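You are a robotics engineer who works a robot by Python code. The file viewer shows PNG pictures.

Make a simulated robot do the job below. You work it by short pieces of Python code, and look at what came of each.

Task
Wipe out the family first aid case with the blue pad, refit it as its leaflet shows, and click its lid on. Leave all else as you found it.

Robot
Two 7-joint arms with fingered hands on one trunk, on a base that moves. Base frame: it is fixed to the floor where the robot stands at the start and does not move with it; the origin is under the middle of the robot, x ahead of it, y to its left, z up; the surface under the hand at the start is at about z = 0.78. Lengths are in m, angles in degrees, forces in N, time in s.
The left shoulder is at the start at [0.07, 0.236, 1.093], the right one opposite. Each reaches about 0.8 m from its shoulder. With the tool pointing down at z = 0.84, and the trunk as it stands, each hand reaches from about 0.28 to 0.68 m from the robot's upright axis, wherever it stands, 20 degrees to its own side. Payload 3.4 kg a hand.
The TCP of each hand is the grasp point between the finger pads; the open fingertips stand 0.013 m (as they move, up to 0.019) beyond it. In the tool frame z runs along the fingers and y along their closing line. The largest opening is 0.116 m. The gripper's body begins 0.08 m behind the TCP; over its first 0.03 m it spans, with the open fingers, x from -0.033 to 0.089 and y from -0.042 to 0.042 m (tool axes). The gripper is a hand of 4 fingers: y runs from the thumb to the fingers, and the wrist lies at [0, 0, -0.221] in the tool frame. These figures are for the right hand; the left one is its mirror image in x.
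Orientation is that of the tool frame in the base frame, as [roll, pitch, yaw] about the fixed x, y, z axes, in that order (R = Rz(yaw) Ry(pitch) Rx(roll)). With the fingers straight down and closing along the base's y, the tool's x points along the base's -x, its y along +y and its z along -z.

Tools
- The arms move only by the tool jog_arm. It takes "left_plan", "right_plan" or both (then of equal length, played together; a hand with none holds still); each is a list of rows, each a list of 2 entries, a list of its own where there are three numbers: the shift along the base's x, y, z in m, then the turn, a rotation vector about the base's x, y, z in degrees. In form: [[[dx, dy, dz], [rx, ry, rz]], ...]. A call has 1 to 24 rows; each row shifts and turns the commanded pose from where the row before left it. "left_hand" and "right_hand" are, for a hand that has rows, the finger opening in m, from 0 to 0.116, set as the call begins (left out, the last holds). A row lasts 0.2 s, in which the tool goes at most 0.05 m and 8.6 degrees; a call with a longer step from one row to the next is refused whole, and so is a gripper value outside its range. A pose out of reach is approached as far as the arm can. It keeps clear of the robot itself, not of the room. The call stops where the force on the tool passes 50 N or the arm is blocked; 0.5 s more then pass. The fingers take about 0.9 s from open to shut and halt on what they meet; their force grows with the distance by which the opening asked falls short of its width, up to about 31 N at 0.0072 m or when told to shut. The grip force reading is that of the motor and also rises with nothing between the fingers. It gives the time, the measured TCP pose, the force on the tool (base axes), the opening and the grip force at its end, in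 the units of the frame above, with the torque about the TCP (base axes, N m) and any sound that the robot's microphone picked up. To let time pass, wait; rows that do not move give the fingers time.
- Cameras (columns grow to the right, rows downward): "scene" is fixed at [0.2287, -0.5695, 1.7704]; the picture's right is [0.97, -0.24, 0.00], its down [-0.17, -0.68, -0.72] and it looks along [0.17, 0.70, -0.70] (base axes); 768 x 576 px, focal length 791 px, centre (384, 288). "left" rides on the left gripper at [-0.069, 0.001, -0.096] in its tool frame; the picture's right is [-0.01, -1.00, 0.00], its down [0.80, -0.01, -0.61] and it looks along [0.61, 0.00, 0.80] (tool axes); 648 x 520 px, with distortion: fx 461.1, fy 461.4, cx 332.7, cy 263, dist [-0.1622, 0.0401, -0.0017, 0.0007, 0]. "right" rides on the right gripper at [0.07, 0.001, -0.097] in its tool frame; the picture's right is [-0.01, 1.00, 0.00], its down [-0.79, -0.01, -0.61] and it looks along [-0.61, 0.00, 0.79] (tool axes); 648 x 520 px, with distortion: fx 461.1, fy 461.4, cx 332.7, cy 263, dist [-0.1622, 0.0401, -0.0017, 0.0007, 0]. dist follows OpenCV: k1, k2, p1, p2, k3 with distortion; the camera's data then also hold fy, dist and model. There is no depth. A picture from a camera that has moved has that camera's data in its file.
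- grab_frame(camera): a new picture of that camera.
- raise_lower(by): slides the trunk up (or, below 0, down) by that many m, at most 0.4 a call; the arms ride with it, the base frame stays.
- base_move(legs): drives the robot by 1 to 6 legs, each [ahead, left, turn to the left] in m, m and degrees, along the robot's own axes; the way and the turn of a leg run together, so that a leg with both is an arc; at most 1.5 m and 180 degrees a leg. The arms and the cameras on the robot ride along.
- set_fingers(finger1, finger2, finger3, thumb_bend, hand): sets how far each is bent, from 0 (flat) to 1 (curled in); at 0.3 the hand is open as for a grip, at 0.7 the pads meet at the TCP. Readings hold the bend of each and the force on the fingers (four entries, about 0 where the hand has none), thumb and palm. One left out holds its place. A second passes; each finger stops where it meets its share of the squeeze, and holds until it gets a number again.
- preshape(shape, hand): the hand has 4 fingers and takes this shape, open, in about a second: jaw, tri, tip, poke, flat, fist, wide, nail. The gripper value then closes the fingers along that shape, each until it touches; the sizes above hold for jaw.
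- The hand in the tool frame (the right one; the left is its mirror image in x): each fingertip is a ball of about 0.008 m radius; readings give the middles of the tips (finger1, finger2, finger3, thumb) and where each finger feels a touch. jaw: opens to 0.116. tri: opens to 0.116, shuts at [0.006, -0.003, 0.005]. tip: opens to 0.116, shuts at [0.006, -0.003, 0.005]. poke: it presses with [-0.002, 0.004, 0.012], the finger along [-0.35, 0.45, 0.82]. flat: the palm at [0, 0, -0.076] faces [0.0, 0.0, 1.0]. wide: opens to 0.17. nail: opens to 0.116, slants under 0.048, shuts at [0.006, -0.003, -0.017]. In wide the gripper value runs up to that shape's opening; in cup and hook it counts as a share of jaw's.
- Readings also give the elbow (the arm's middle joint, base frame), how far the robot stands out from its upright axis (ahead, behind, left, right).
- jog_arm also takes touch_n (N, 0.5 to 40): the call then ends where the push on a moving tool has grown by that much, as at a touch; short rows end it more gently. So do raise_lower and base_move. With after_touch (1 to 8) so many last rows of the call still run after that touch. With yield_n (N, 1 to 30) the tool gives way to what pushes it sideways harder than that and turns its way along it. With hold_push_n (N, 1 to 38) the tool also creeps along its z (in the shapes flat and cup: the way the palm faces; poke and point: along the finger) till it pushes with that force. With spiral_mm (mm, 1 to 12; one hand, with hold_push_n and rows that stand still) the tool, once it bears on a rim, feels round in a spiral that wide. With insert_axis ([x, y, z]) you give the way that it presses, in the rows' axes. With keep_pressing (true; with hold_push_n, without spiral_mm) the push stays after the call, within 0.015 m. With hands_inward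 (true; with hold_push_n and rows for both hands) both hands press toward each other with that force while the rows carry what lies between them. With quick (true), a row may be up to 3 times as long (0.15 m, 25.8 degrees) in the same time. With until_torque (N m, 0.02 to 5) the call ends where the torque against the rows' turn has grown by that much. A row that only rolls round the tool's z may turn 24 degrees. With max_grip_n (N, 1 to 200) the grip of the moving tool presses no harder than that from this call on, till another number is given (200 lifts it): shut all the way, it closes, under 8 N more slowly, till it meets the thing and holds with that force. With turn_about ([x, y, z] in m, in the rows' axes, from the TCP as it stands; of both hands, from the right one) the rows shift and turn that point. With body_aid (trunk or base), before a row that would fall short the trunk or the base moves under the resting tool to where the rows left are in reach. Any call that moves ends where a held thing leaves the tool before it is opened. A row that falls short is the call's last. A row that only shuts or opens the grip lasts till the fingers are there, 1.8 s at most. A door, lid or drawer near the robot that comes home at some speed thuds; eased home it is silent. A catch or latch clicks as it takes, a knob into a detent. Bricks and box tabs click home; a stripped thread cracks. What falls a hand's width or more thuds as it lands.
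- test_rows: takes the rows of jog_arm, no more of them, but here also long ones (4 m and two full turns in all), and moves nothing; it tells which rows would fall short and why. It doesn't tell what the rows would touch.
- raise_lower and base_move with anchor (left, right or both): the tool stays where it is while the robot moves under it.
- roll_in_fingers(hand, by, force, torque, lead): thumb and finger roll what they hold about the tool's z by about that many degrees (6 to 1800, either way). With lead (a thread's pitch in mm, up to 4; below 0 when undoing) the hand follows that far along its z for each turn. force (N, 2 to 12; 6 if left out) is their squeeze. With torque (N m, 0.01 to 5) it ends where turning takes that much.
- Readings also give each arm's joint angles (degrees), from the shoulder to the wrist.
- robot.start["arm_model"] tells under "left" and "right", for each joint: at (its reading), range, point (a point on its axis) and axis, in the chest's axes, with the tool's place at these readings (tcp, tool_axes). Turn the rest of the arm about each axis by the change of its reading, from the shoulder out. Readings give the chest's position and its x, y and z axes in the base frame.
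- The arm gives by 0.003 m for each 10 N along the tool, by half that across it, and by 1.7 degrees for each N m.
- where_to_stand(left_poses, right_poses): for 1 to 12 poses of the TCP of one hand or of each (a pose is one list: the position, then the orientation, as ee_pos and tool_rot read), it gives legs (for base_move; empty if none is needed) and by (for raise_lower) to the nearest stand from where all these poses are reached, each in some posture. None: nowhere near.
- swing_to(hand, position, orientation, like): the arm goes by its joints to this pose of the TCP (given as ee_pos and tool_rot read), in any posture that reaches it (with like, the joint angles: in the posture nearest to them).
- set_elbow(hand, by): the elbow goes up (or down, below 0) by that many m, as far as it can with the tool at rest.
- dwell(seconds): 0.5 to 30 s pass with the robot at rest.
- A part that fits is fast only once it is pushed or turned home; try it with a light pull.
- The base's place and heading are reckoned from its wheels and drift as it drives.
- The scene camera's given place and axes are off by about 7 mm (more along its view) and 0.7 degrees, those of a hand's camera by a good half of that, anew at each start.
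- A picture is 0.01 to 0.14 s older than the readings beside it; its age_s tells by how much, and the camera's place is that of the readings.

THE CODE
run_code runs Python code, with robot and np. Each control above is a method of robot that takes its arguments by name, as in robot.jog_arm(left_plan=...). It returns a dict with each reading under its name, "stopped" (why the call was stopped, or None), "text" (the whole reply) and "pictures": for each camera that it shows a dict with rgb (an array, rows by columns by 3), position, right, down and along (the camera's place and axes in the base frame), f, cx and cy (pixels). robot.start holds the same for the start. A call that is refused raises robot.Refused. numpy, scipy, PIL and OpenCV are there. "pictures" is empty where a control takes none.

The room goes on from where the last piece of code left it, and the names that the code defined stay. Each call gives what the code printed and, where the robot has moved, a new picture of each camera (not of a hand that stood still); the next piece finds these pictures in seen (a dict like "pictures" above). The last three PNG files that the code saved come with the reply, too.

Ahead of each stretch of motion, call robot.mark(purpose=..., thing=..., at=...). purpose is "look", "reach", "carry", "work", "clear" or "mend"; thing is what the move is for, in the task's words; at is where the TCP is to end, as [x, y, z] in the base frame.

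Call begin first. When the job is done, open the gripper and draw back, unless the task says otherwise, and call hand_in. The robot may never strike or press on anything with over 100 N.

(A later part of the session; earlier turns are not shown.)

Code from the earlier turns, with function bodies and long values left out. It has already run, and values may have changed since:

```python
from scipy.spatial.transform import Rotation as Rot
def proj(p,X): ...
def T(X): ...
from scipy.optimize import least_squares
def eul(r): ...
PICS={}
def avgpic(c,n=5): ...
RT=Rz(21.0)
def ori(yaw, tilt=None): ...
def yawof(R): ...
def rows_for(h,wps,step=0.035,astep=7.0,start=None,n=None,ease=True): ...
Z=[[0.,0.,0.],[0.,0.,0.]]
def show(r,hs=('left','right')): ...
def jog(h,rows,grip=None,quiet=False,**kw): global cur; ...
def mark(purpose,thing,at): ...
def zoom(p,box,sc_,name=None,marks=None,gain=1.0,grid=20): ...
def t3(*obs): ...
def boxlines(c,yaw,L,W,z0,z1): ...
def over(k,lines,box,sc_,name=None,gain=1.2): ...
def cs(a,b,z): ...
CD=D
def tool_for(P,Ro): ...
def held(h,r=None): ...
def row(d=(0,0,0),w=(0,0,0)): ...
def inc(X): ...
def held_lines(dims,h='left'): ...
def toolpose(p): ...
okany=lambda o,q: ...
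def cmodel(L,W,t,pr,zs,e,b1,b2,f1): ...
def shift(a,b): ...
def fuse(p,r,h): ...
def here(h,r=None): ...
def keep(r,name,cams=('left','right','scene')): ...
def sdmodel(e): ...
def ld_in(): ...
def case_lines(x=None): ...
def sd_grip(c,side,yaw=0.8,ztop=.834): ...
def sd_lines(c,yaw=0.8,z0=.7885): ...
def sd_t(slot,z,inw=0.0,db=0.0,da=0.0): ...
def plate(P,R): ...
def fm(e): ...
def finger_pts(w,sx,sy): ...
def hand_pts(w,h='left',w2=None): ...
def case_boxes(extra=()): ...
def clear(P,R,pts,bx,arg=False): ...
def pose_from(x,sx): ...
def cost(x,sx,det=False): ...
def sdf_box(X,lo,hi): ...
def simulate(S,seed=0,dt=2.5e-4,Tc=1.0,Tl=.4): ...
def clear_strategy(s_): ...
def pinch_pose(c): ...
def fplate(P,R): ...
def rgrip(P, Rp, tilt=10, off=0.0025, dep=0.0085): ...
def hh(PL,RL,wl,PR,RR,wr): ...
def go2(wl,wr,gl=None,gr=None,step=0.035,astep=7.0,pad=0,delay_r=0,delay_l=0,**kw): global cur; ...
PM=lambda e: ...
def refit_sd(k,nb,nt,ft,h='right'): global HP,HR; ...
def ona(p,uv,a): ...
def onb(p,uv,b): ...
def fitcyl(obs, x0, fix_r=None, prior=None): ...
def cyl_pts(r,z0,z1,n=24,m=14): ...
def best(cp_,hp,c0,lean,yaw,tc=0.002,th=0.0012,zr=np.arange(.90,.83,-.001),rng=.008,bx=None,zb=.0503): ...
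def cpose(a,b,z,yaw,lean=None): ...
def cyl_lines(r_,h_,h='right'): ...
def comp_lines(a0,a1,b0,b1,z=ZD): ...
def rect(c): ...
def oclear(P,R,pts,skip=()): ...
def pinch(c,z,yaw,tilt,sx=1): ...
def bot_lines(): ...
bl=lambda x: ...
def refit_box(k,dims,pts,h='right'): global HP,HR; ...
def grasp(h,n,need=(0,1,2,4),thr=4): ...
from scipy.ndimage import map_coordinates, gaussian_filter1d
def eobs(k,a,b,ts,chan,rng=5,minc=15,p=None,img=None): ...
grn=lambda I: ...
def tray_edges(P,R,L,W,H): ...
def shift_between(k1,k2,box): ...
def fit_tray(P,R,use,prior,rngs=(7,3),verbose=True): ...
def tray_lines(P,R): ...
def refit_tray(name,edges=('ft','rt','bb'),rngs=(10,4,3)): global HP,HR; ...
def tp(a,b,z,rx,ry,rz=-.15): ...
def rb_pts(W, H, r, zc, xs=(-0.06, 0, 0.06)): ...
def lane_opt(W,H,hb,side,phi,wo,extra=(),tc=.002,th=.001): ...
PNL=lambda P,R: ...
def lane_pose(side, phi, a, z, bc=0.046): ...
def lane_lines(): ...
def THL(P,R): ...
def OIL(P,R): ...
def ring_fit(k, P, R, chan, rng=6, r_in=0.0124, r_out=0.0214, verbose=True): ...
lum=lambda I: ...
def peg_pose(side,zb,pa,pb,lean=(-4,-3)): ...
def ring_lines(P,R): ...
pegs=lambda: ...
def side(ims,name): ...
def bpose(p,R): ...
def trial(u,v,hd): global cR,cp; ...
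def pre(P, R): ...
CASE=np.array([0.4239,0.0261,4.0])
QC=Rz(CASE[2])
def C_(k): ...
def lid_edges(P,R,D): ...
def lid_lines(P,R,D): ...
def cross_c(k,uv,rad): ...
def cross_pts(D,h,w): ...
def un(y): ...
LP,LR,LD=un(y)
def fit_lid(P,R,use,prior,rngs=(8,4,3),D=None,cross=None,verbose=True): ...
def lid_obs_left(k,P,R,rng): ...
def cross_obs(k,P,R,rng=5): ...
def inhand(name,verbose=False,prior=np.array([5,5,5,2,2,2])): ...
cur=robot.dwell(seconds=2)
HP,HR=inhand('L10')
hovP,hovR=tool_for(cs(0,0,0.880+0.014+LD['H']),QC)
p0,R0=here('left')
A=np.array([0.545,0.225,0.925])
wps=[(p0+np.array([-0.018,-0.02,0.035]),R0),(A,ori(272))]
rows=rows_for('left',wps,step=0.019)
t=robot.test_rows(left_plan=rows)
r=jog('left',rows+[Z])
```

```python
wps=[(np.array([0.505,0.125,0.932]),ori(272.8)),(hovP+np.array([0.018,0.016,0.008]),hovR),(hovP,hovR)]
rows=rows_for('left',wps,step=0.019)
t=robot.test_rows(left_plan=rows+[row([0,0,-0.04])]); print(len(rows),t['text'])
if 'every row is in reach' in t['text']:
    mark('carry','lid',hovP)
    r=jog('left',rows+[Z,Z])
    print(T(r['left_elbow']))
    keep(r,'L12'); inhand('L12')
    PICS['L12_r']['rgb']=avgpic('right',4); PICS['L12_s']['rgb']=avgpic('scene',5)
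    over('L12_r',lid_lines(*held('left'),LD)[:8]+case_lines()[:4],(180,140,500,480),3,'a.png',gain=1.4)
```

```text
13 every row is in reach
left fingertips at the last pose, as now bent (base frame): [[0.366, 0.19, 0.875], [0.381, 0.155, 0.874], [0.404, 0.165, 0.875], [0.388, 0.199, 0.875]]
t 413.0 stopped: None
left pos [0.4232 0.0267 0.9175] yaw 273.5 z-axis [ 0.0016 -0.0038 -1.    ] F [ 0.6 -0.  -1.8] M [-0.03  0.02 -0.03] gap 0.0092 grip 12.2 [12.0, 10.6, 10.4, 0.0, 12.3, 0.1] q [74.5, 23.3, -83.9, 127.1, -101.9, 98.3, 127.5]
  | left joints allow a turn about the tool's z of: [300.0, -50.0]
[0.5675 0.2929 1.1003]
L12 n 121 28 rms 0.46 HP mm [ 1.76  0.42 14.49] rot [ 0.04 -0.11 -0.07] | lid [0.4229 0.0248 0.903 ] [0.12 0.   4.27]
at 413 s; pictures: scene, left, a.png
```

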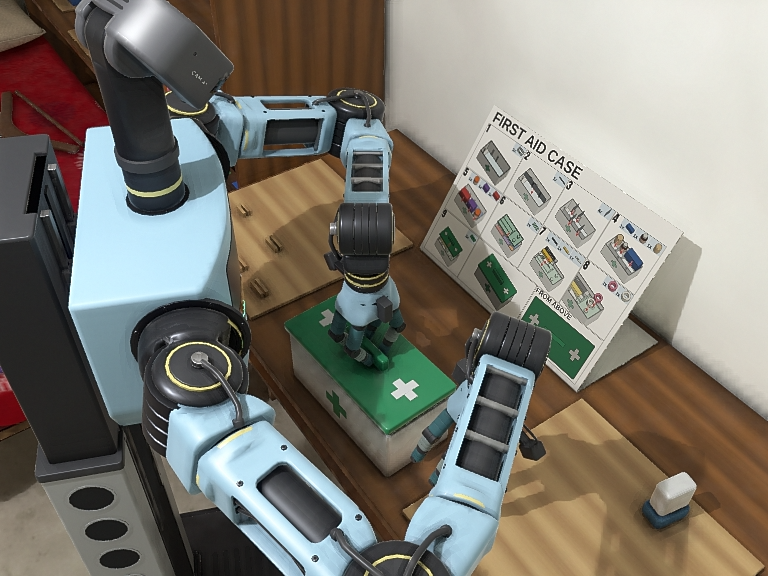

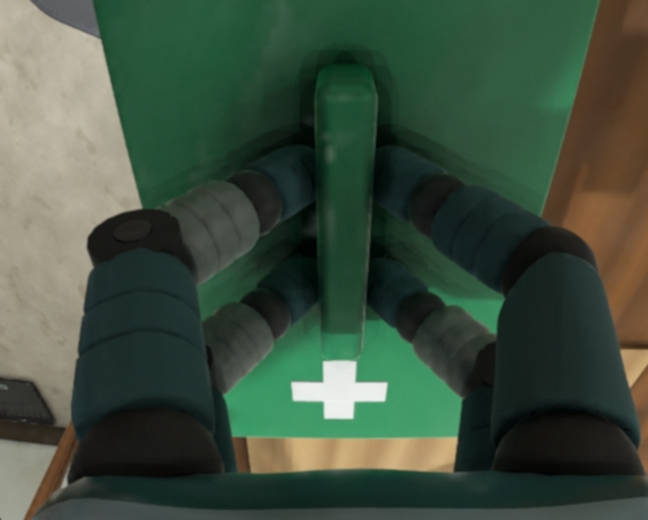

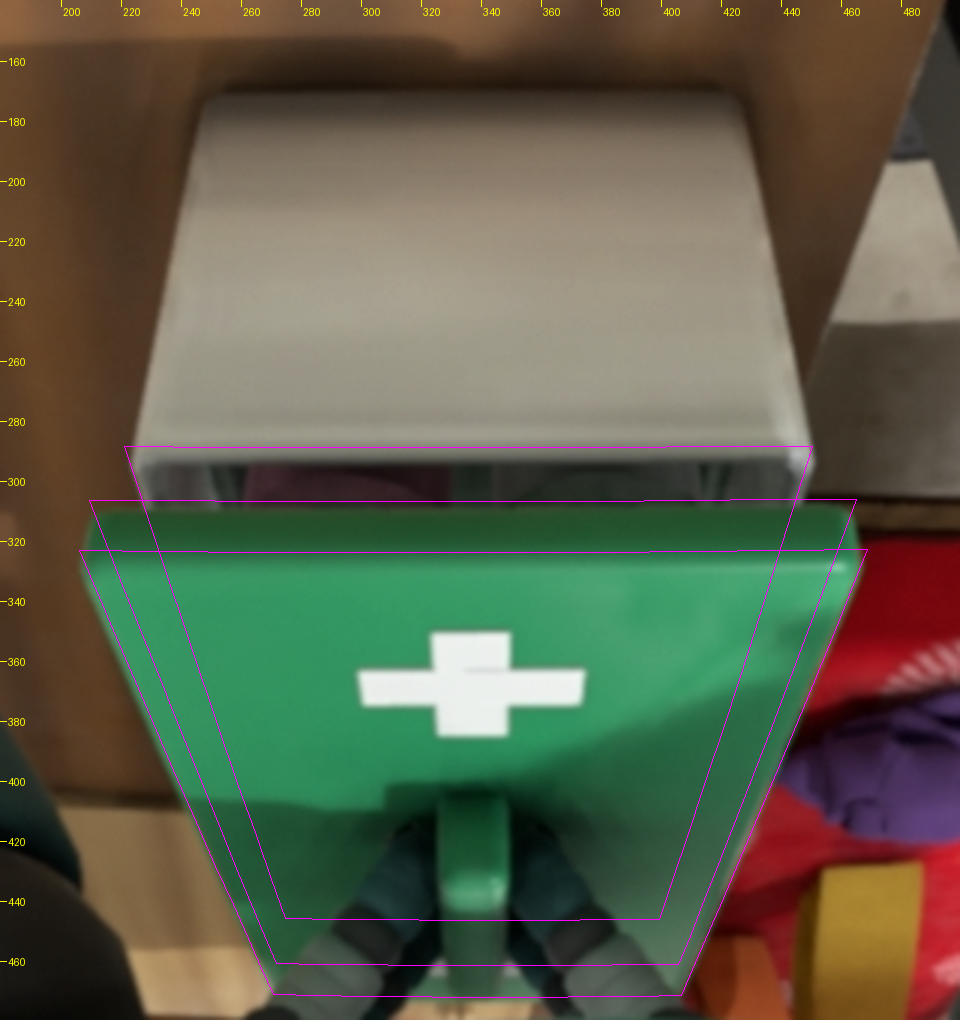

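```python
Pl,Rl=held('left')
def fit_lid2(P,R,use,prior,rngs=(6,3)):
    for rng in rngs:
        E=lid_edges(P,R,LD); cams={k:C_(k) for k in use}
        obs=[(k,e,*o) for k,es in use.items() for e,(t0,t1) in es.items() for o in eobs(k,*E[e],np.linspace(t0,t1,40),grn,rng=rng if k[-1]!='s' else max(2,rng//2),minc=15)]
        un=lambda y:(P+y[:3]*1e-3,Rot.from_rotvec(np.radians(y[3:6])).as_matrix()@R)
        def fun(y):
            E=lid_edges(*un(y),LD)
            return np.r_[[(proj(cams[k],E[e][0]+(E[e][1]-E[e][0])*t)-uv)@n for k,e,t,uv,n in obs],y/prior]
        rr=least_squares(fun,np.zeros(6),loss='soft_l1',f_scale=.5); P,R=un(rr.x)
    st={}
    for o,e in zip(obs,rr.fun): st.setdefault(o[:2],[]).append(e)
    print({k:(len(v),round(float(np.median(v)),2),round(float(np.std(v)),2)) for k,v in st.items()})
    print('  lid in case frame',(inc(P)*1e3).round(1),Rot.from_matrix(QC.T@R).as_rotvec(degrees=True).round(2))
    return P,R
UR={'L12_r':{'ft':(0,1),'bt':(0,1),'rb':(0,1)}}
US={'L12_s':{'fb':(0,1),'rb':(0,0.9),'lt':(0,.8),'bt':(0,.35)}}
fit_lid2(Pl,Rl,UR,np.array([3,3,.5,.2,.2,1]))
fit_lid2(Pl,Rl,US,np.array([3,3,.5,.2,.2,1]))
fit_lid2(Pl,Rl,{**UR,**US},np.array([3,3,2,.5,.5,1]))
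print('held',(inc(Pl)*1e3).round(1),Rot.from_matrix(QC.T@Rl).as_rotvec(degrees=True).round(2))
# right cross in the scene picture and in the right picture
X=t3(('L12_s',cross_c('L12_s',(404,389),18)),('L12_r',np.array([336.7,367.8]))); print(X, (inc(X if not isinstance(X,tuple) else X[0])*1e3).round(1), LD['cx'])
box=boxlines(CASE,CASE[2],CD['W'],CD['L'],CD['z0'],CD['H'])
over('L12_s',lid_lines(Pl,Rl,LD)[:8]+box,(270,280,470,490),5,'a.png',gain=1.5)
over('L12_r',box,(200,150,480,330),4,'b.png',gain=1.4)
```

```text
{('L12_r', 'ft'): (40, 0.01, 0.16), ('L12_r', 'bt'): (40, -0.01, 0.14), ('L12_r', 'rb'): (40, 0.01, 0.41)}
  lid in case frame [ -0.9   0.  903.9] [-0.31 -0.12  0.29]
{('L12_s', 'fb'): (40, -0.03, 0.3), ('L12_s', 'rb'): (35, 0.14, 0.59), ('L12_s', 'lt'): (40, -0.1, 0.31), ('L12_s', 'bt'): (40, 0.01, 0.07)}
  lid in case frame [ -0.2   2.3 903.2] [-1.06  0.07 -0.37]
{('L12_r', 'ft'): (40, -0.01, 0.19), ('L12_r', 'bt'): (40, 0.02, 0.15), ('L12_r', 'rb'): (40, -0.01, 0.43), ('L12_s', 'fb'): (40, -0.2, 0.35), ('L12_s', 'rb'): (9, 0.61, 0.36), ('L12_s', 'lt'): (40, 0.01, 0.13), ('L12_s', 'bt'): (40, 0.01, 0.08)}
  lid in case frame [ -0.8   0.2 904. ] [-0.24 -0.06  0.28]
held [ -1.2  -0.4 903.4] [0.01 0.03 0.19]
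(array([ 0.4293, -0.0612,  0.9058]), [array([ 0.1, -0.2]), array([ 0.4, -0.3])]) [ -0.7 -87.5 905.8] 0.0880931785619308
at 413 s; pictures: a.png, b.png
```

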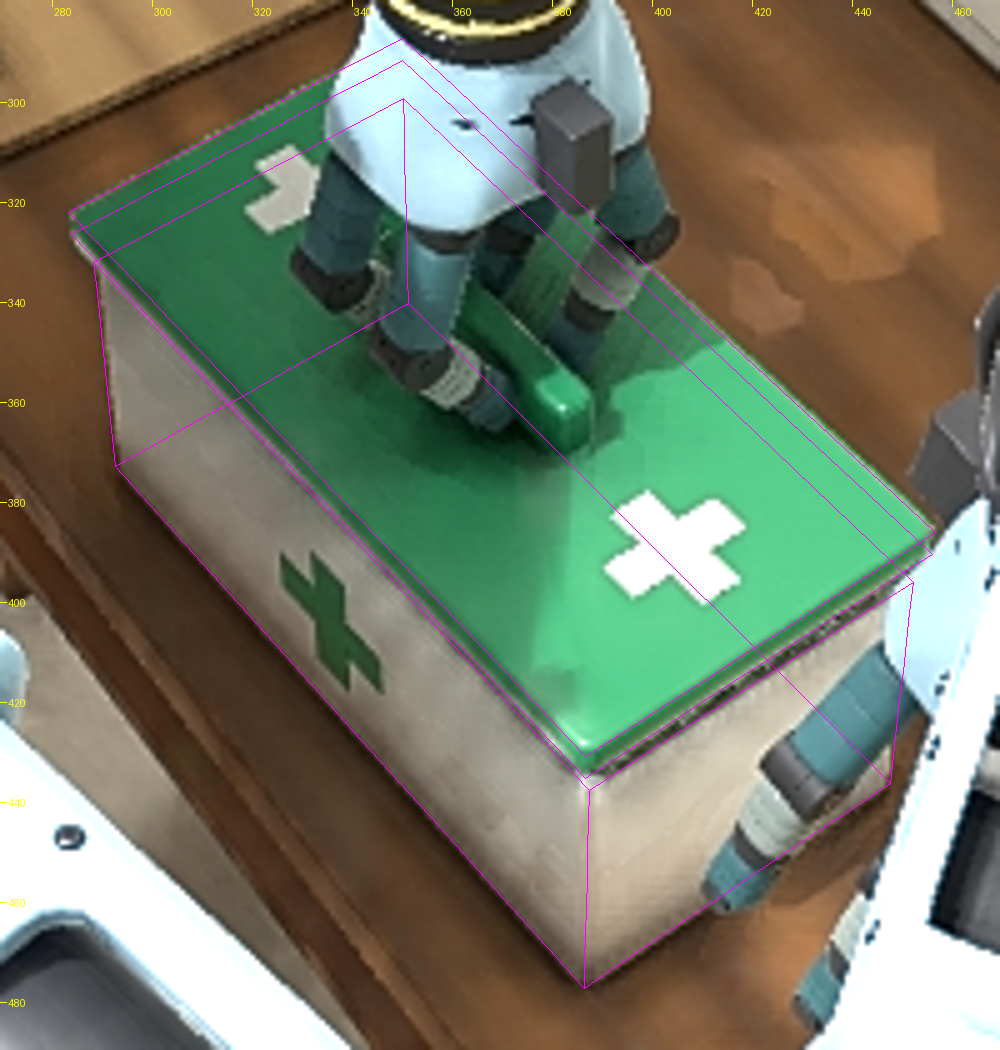

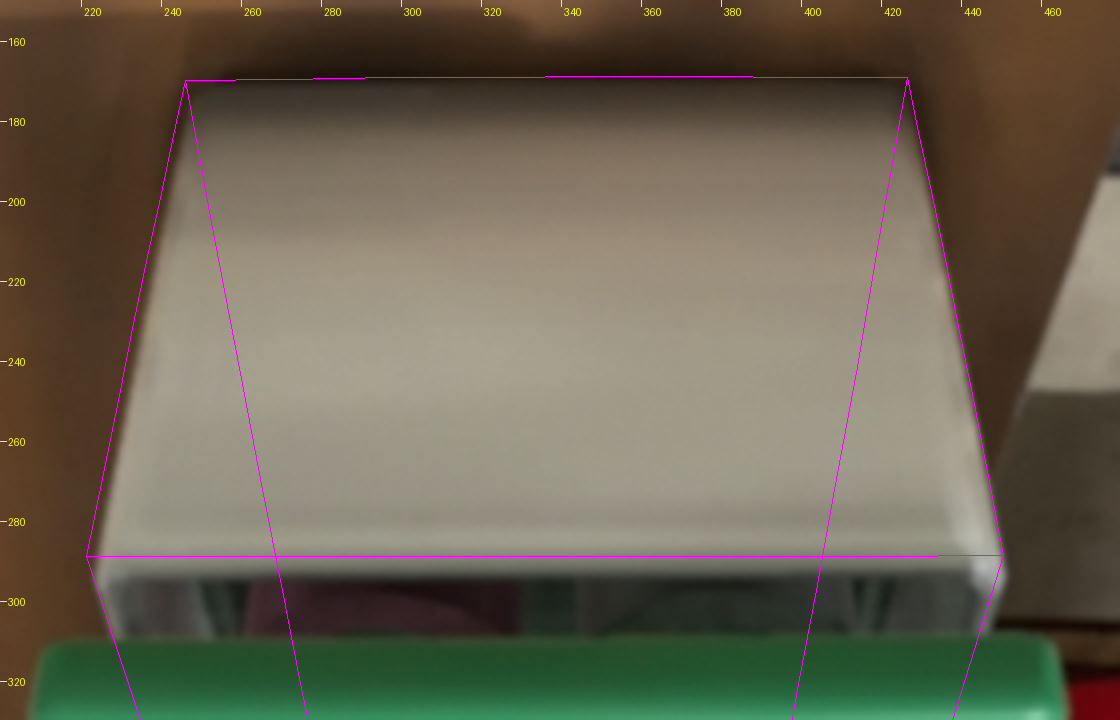

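```python
mark('carry','lid',hovP+np.array([0,0,-0.021]))
rows=[row([0.0003,0,-0.004],[0,0,-0.2]),row([0.0002,0,-0.004],[0,0,-0.2]),row([0,0,-0.003])]+[row([0,0,-0.0015])]*8
r=jog('left',rows,touch_n=3)
keep(r,'L13'); inhand('L13')
PICS['L13_r']['rgb']=avgpic('right',4); PICS['L13_s']['rgb']=avgpic('scene',5)
Pl,Rl=held('left'); print('held',(inc(Pl)*1e3).round(1),Rot.from_matrix(QC.T@Rl).as_rotvec(degrees=True).round(2))
Pf,Rf=fit_lid2(Pl,Rl,{'L13_r':UR['L12_r'],'L13_s':US['L12_s']},np.array([3,3,2,.5,.5,1]))
over('L13_r',lid_lines(Pf,Rf,LD)[:8]+box,(190,150,490,470),3.2,'a.png',gain=1.4)
```

```text
t 415.8 stopped: stopped in row 11 (left hand): the force on the tool changed by as much as was asked; the commanded pose now lies on the row's line, as far along as the tool got
left pos [0.4244 0.0264 0.8999] yaw 273.0 z-axis [ 0.0011 -0.0035 -1.    ] F [ 0.  -1.1 -0.7] M [-0.01  0.07  0.02] gap 0.0092 grip 12.2 [12.7, 11.5, 10.0, 0.0, 12.3, 0.0] q [72.9, 23.7, -86.1, 126.4, -104.8, 96.5, 126.2]
  | left joints allow a turn about the tool's z of: [300.0, -50.0]
  | stopped in row 11 (left hand): the force on the tool changed by as much as was asked; the commanded pose now lies on the row's line, as far along as the tool got
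L13 n 122 28 rms 0.43 HP mm [ 1.97  0.66 14.56] rot [ 0.05 -0.5   0.03] | lid [0.4238 0.0243 0.8854] [0.53 0.02 3.74]
held [ -0.1  -0.8 885.9] [ 0.03  0.06 -0.24]
{('L13_r', 'ft'): (38, -0.01, 0.64), ('L13_r', 'bt'): (37, 0.03, 0.11), ('L13_r', 'rb'): (40, 0.02, 0.19), ('L13_s', 'fb'): (40, -0.38, 0.35), ('L13_s', 'rb'): (34, 0.33, 0.47), ('L13_s', 'lt'): (40, -0.19, 0.16), ('L13_s', 'bt'): (40, 0.01, 0.08)}
  lid in case frame [ -0.4   0.1 885.5] [ 0.08  0.08 -0.32]
at 416 s; pictures: scene, left, a.png
```

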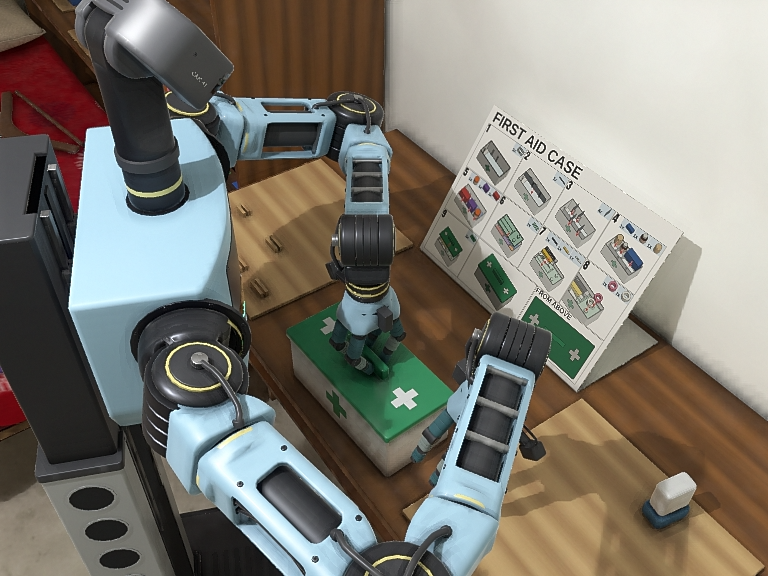

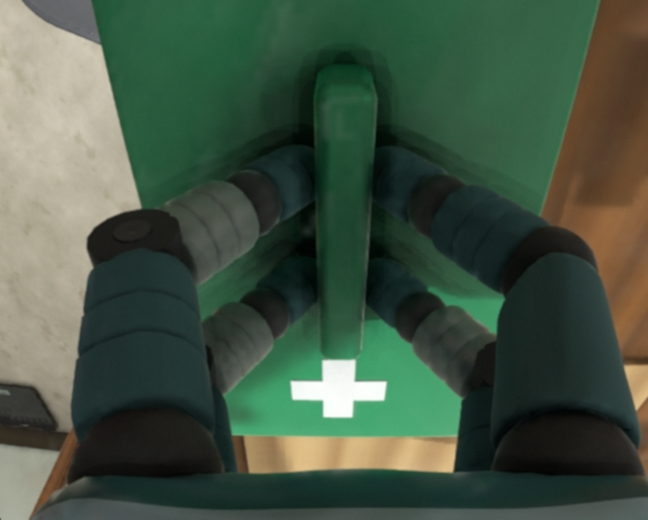

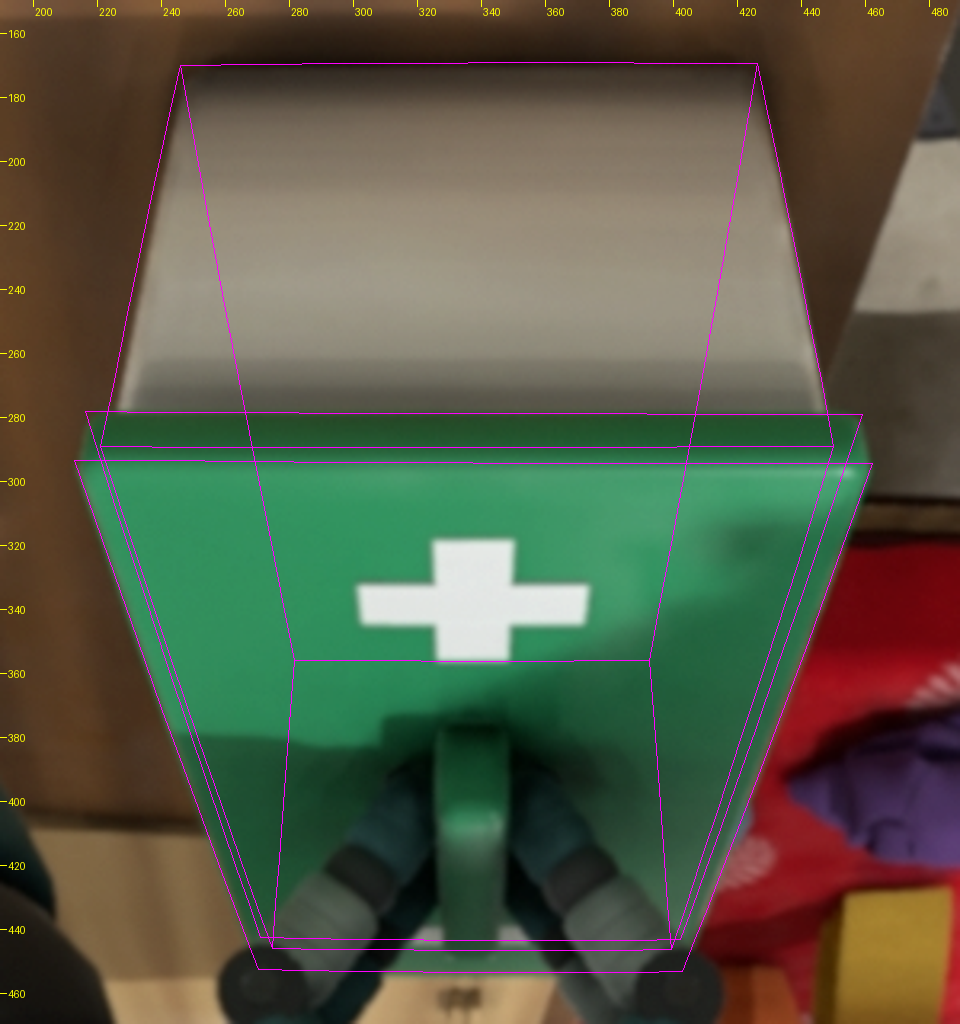

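```python
p0,R0=here('left')
mark('work','lid',p0+np.array([0,0,-0.004]))
r=jog('left',[row([0,0,-0.0015])]*8+[Z,Z],touch_n=25)
keep(r,'L14'); inhand('L14')
PICS['L14_r']['rgb']=avgpic('right',4); PICS['L14_s']['rgb']=avgpic('scene',5)
Pf,Rf=fit_lid2(Pf-np.array([0,0,.002]),Rf,{'L14_r':UR['L12_r'],'L14_s':US['L12_s']},np.array([3,3,3,.5,.5,1]),rngs=(9,6,3))
over('L14_r',lid_lines(Pf,Rf,LD)[:8]+box,(190,150,490,470),3.2,'a.png',gain=1.4)
```

```text
t 418.1 stopped: stopped in row 9 (left hand): the force on the tool changed by as much as was asked; the commanded pose now lies on the row's line, as far along as the tool got
left pos [0.4239 0.0252 0.8975] yaw 272.8 z-axis [ 0.0006 -0.0062 -1.    ] F [-1.7  0.1  0.9] M [0.07 0.04 0.01] gap 0.01 grip 11.9 [12.3, 12.2, 11.0, 0.0, 11.9, 0.1] q [72.8, 23.7, -86.3, 126.3, -105.1, 96.3, 125.9]
  | left joints allow a turn about the tool's z of: [300.0, -50.0]
  | heard: snap
  | stopped in row 9 (left hand): the force on the tool changed by as much as was asked; the commanded pose now lies on the row's line, as far along as the tool got
L14 n 121 28 rms 0.43 HP mm [ 1.77  0.6  14.23] rot [ 0.06 -0.63 -0.12] | lid [0.4234 0.0234 0.8833] [0.51 0.04 3.64]
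{('L14_r', 'ft'): (35, 0.03, 0.56), ('L14_r', 'bt'): (37, 0.02, 0.12), ('L14_r', 'rb'): (40, -0.09, 0.2), ('L14_s', 'fb'): (40, -0.38, 0.32), ('L14_s', 'rb'): (37, 0.4, 0.43), ('L14_s', 'lt'): (40, -0.18, 0.14), ('L14_s', 'bt'): (40, 0.01, 0.0)}
  lid in case frame [ -0.5  -0.4 884.3] [ 0.12  0.15 -0.32]
at 418 s; pictures: scene, a.png
```

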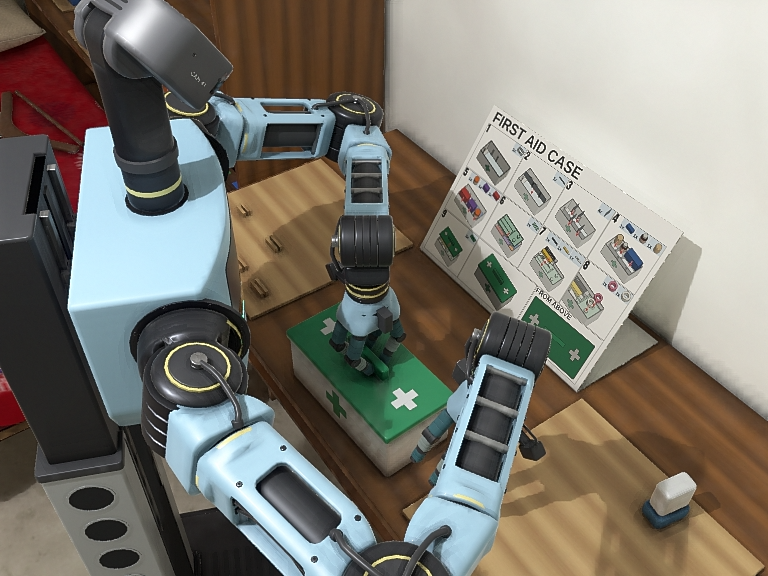

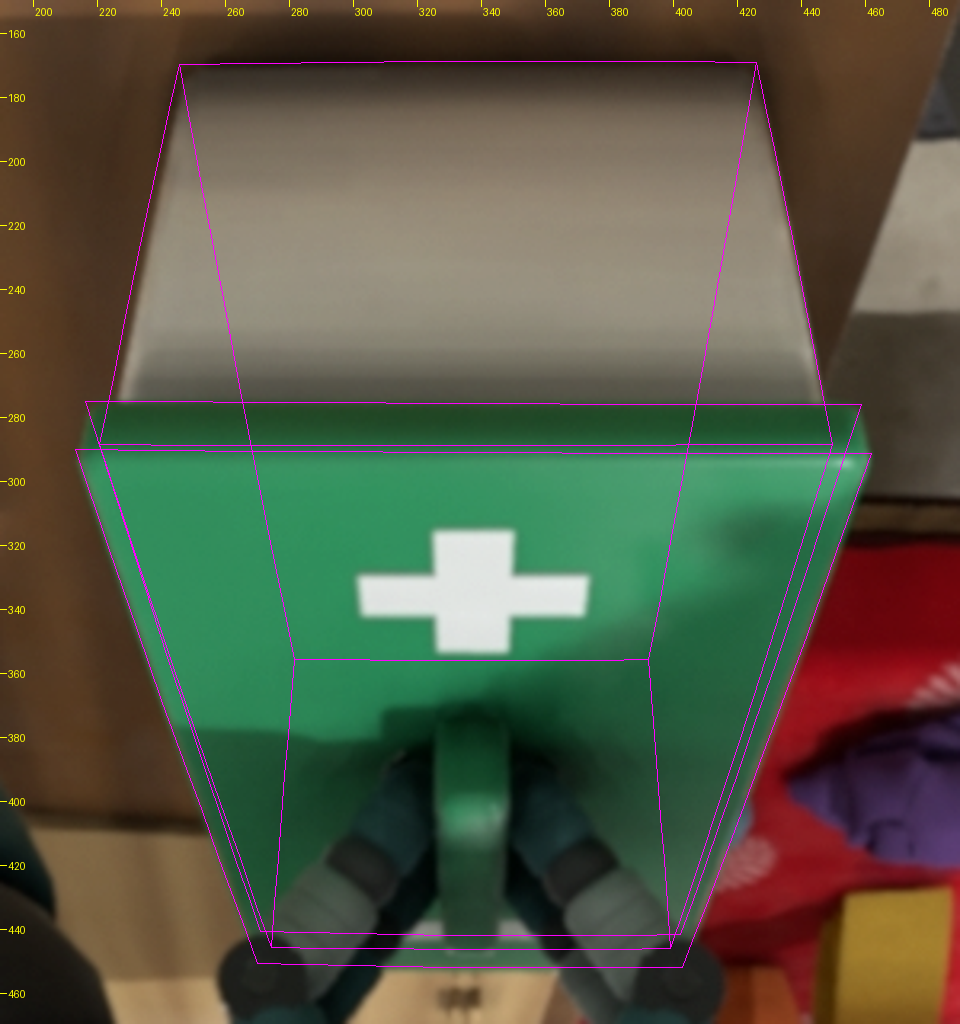

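```python
p0,R0=here('left')
mark('work','lid',p0+np.array([0,0,0.002]))
r=jog('left',[row([0,0,0.001])]*2+[Z]*4)
keep(r,'L15'); inhand('L15')
PICS['L15_r']['rgb']=avgpic('right',4); PICS['L15_s']['rgb']=avgpic('scene',5)
def rowprof(k,c0,c1,r0,r1,ch):
    I=ch(PICS[k]['rgb'].astype(float))[r0:r1,c0:c1].mean(1); g=np.abs(np.gradient(gaussian_filter1d(I,1.0))); i=g.argmax()
    return r0+i+0.5*(g[i-1]-g[i+1])/(g[i-1]-2*g[i]+g[i+1])
for k in ('L13_r','L14_r','L15_r'):
    print(k,'case foot %.2f'%rowprof(k,280,400,162,178,grn),'lid near edge %.2f'%rowprof(k,260,420,266,286,grn),'cross top %.2f'%rowprof(k,330,345,308,324,lum),'lid far edge %.2f'%rowprof(k,312,322,446,460,grn))
```

```text
t 419.3 stopped: None
left pos [0.424  0.0253 0.8978] yaw 272.9 z-axis [ 0.0033 -0.0058 -1.    ] F [-0.9 -1.2 -5.8] M [0.06 0.02 0.02] gap 0.0098 grip 11.8 [11.6, 11.2, 10.0, 0.0, 10.9, 0.0] q [72.8, 23.7, -86.3, 126.4, -105.1, 96.4, 126.1]
  | left joints allow a turn about the tool's z of: [300.0, -50.0]
L15 n 122 28 rms 0.42 HP mm [ 1.83  0.67 14.62] rot [ 0.05 -0.62 -0.06] | lid [0.4235 0.0233 0.8832] [ 0.51 -0.1   3.71]
L13_r case foot 166.07 lid near edge 278.88 cross top 318.25 lid far edge 454.39
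L14_r case foot 166.12 lid near edge 275.65 cross top 315.29 lid far edge 452.46
L15_r case foot 166.25 lid near edge 275.98 cross top 315.50 lid far edge 452.51
at 419 s; pictures: scene
```

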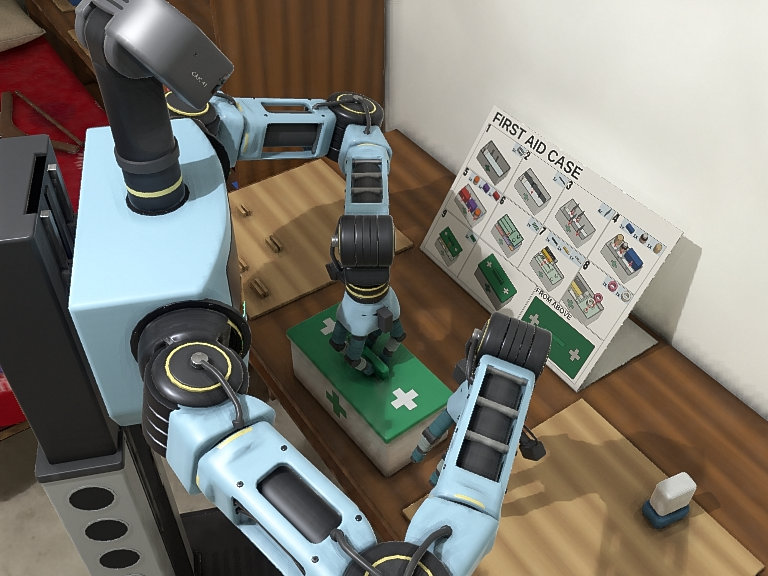

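```python
pl,Rl_=here('left'); pr,Rr_=here('right')
endL=np.array([0.50,0.135,1.00]); endR=pr+np.array([0.0,-0.05,0.055])
a=[row([0,0,-0.0005]),Z,Z]+rows_for('left',[(pl+np.array([0.002,0.003,0.045]),Rl_),(endL,Rl_)],step=0.025)
b=[Z]*3+rows_for('right',[(endR,Rr_)],n=len(a)-3)
t=robot.test_rows(left_plan=a,right_plan=b); print(t['text'])
mark('clear','lid',endL)
cur=robot.jog_arm(left_plan=a,right_plan=b,left_hand=0.09); r=cur; show(r)
keep(r,'F1')
PICS['F1_r']['rgb']=avgpic('right',3); PICS['F1_s']['rgb']=avgpic('scene',5)
zoom(PICS['F1_s'],(270,280,470,490),5,'a.png',gain=1.4)
side([zoom(PICS['s0_s'],(0,0,768,576),1,None,grid=1000),zoom(PICS['F1_s'],(0,0,768,576),1,None,grid=1000)],'b.png')
```

```text
every row is in reach
left fingertips at the last pose, as now bent (base frame): [[0.399, 0.319, 0.996], [0.414, 0.284, 0.997], [0.437, 0.294, 0.997], [0.421, 0.329, 0.996]]
right fingertips at the last pose, as now bent (base frame): [[0.439, -0.11, 0.98], [0.424, -0.077, 0.989], [0.543, -0.021, 0.989], [0.559, -0.055, 0.981]]
t 424.6 stopped: None
left pos [0.501  0.136  1.0004] yaw 272.9 z-axis [ 0.0032 -0.0085 -1.    ] F [-0.6 -0.2  0.7] M [ 0.   -0.02  0.02] gap 0.0898 grip 0.0 [0.0, 0.0, 0.0, 0.0, 0.0, 0.0] q [82.6, 53.1, -70.1, 136.4, -83.2, 102.4, 108.0]
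right pos [ 0.4355 -0.2395  0.9896] yaw 274.1 z-axis [-0.0046  0.2141 -0.9768] F [ 0.4  0.2 -0.1] M [-0.02 -0.02  0.02] gap 0.1157 grip 0.0 [0.0, 0.0, 0.1, 0.0, 0.0, 0.0] q [82.1, 67.1, -73.6, 116.9, -77.6, 93.9, 24.7]
  | left joints allow a turn about the tool's z of: [280.0, -60.0]
  | right joints allow a turn about the tool's z of: [150.0, -190.0]
at 425 s; pictures: scene, right, left, a.png, b.png
```

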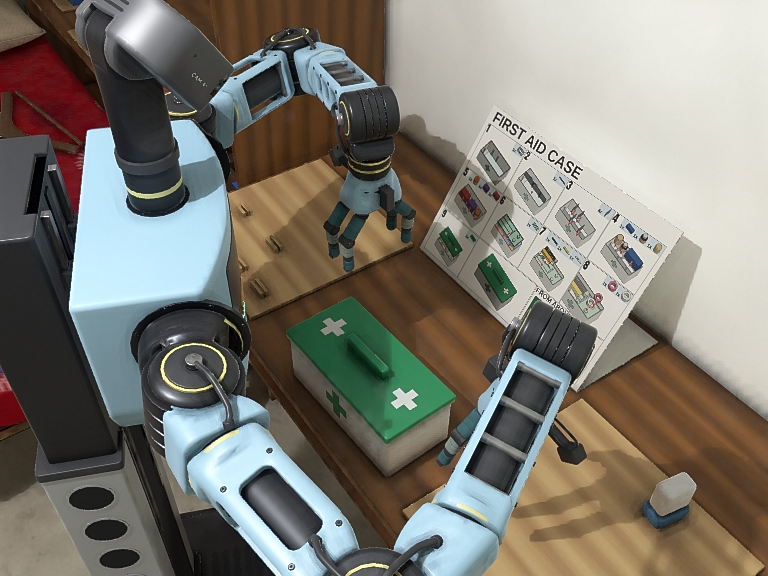

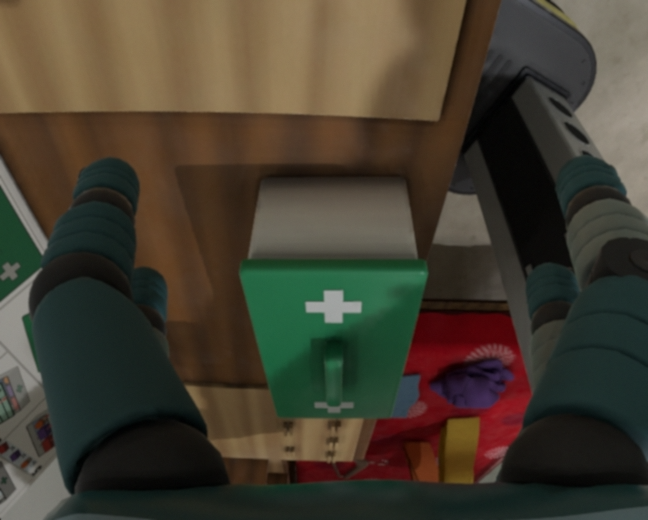

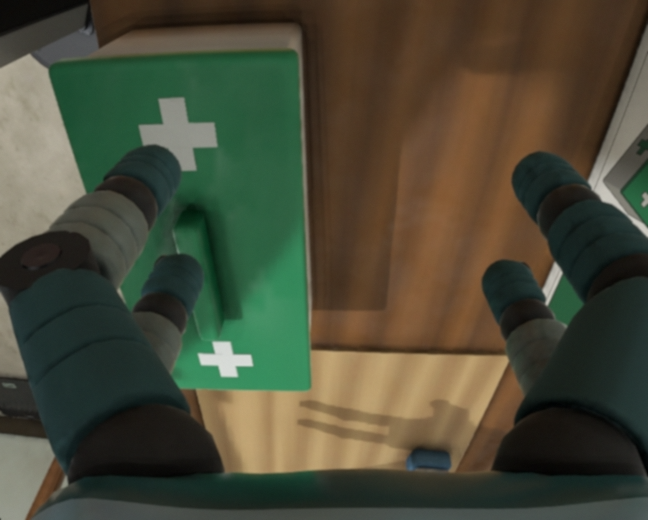

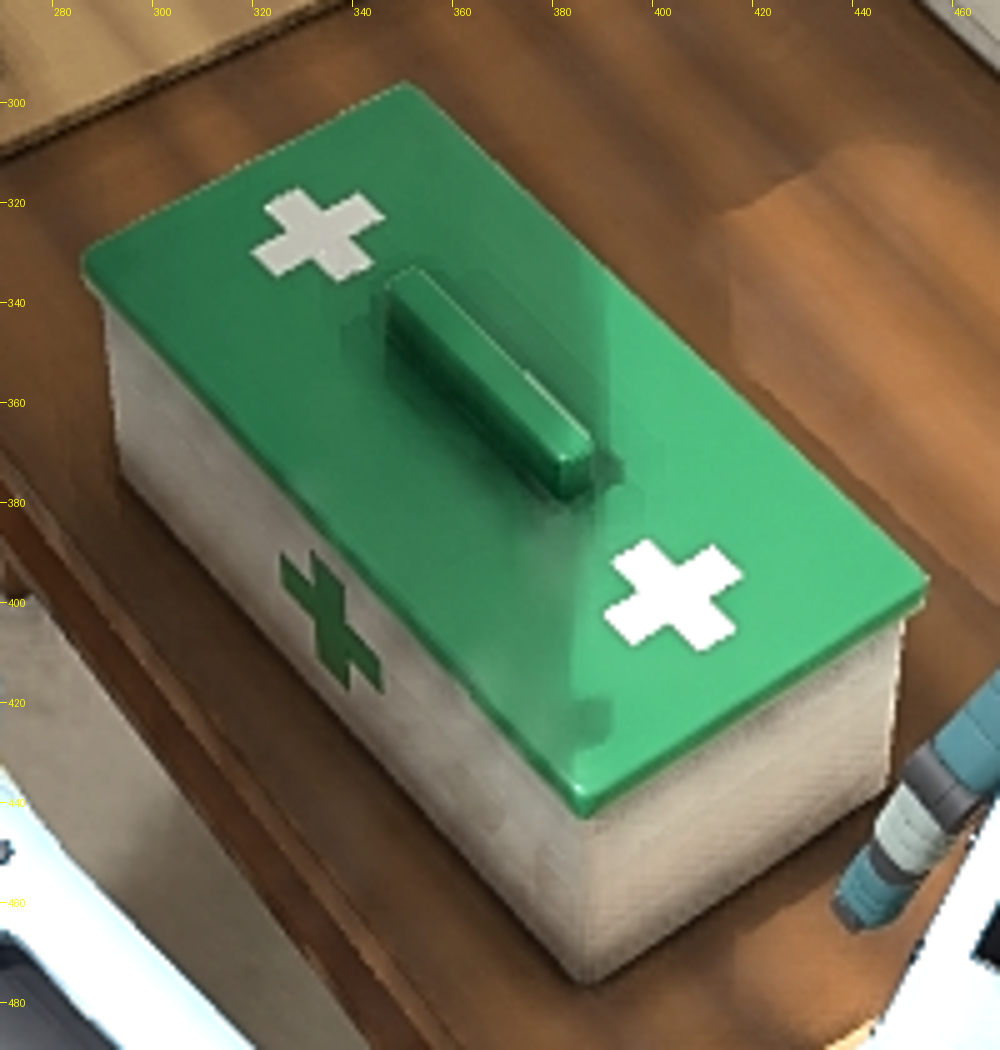

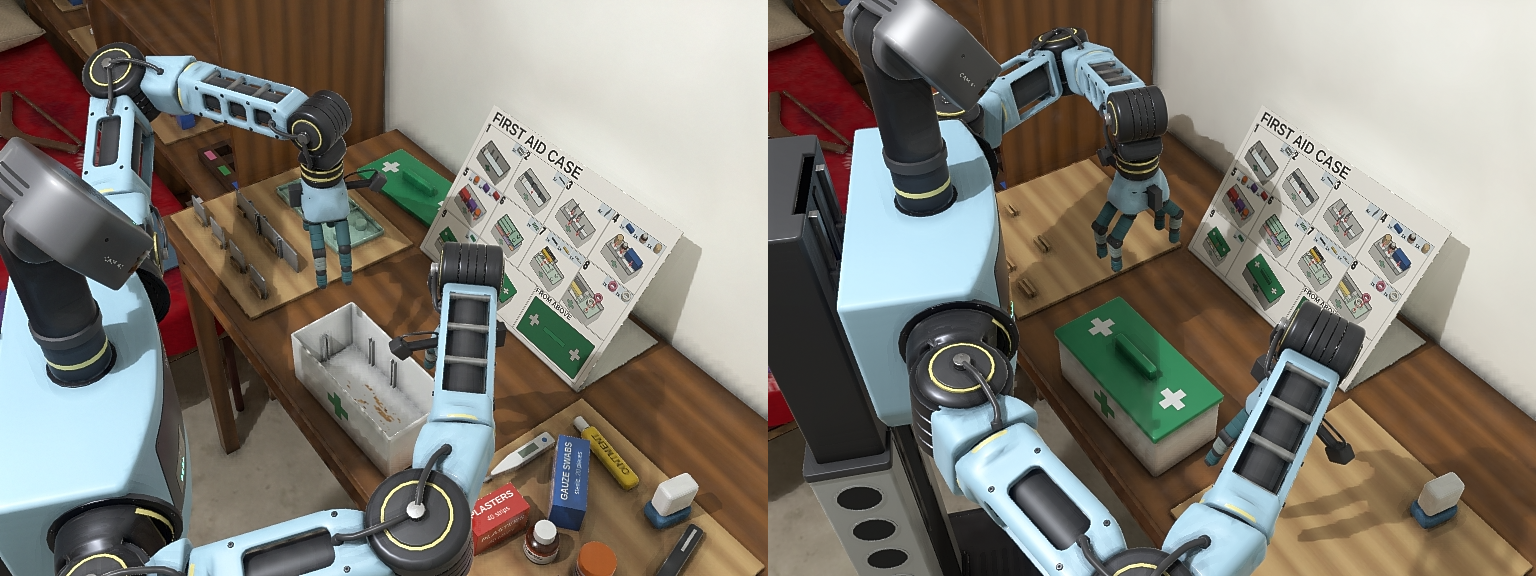

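```python
Pf2,Rf2=fit_lid2(Pf,Rf,{'F1_r':{'ft':(0,1),'bt':(0,1),'rb':(0,1),'lt':(0,1)},'F1_s':{'fb':(0,1),'rb':(0,1),'lt':(0,1),'bt':(0,1)},'F1_l':{'rt':(0.1,1),'lb':(0,1),'ft':(.75,1)}},np.array([3,3,3,1,1,1]),rngs=(8,4,3))
```

```text
{('F1_r', 'ft'): (27, 0.4, 0.29), ('F1_r', 'bt'): (40, 0.0, 0.26), ('F1_r', 'rb'): (40, -0.6, 0.2), ('F1_r', 'lt'): (40, 0.4, 0.17), ('F1_s', 'fb'): (40, -0.2, 0.36), ('F1_s', 'rb'): (40, 0.0, 0.29), ('F1_s', 'lt'): (40, -0.2, 0.17), ('F1_s', 'bt'): (40, 0.2, 0.11), ('F1_l', 'rt'): (40, -0.4, 0.14), ('F1_l', 'lb'): (40, 0.8, 0.54), ('F1_l', 'ft'): (40, -0.19, 0.12)}
  lid in case frame [  0.2   0.6 883.2] [ 0.12  0.11 -0.44]
at 425 s; pictures: none, as the robot has not moved
```

Request:
hand_in()

```text
Handed in.
```

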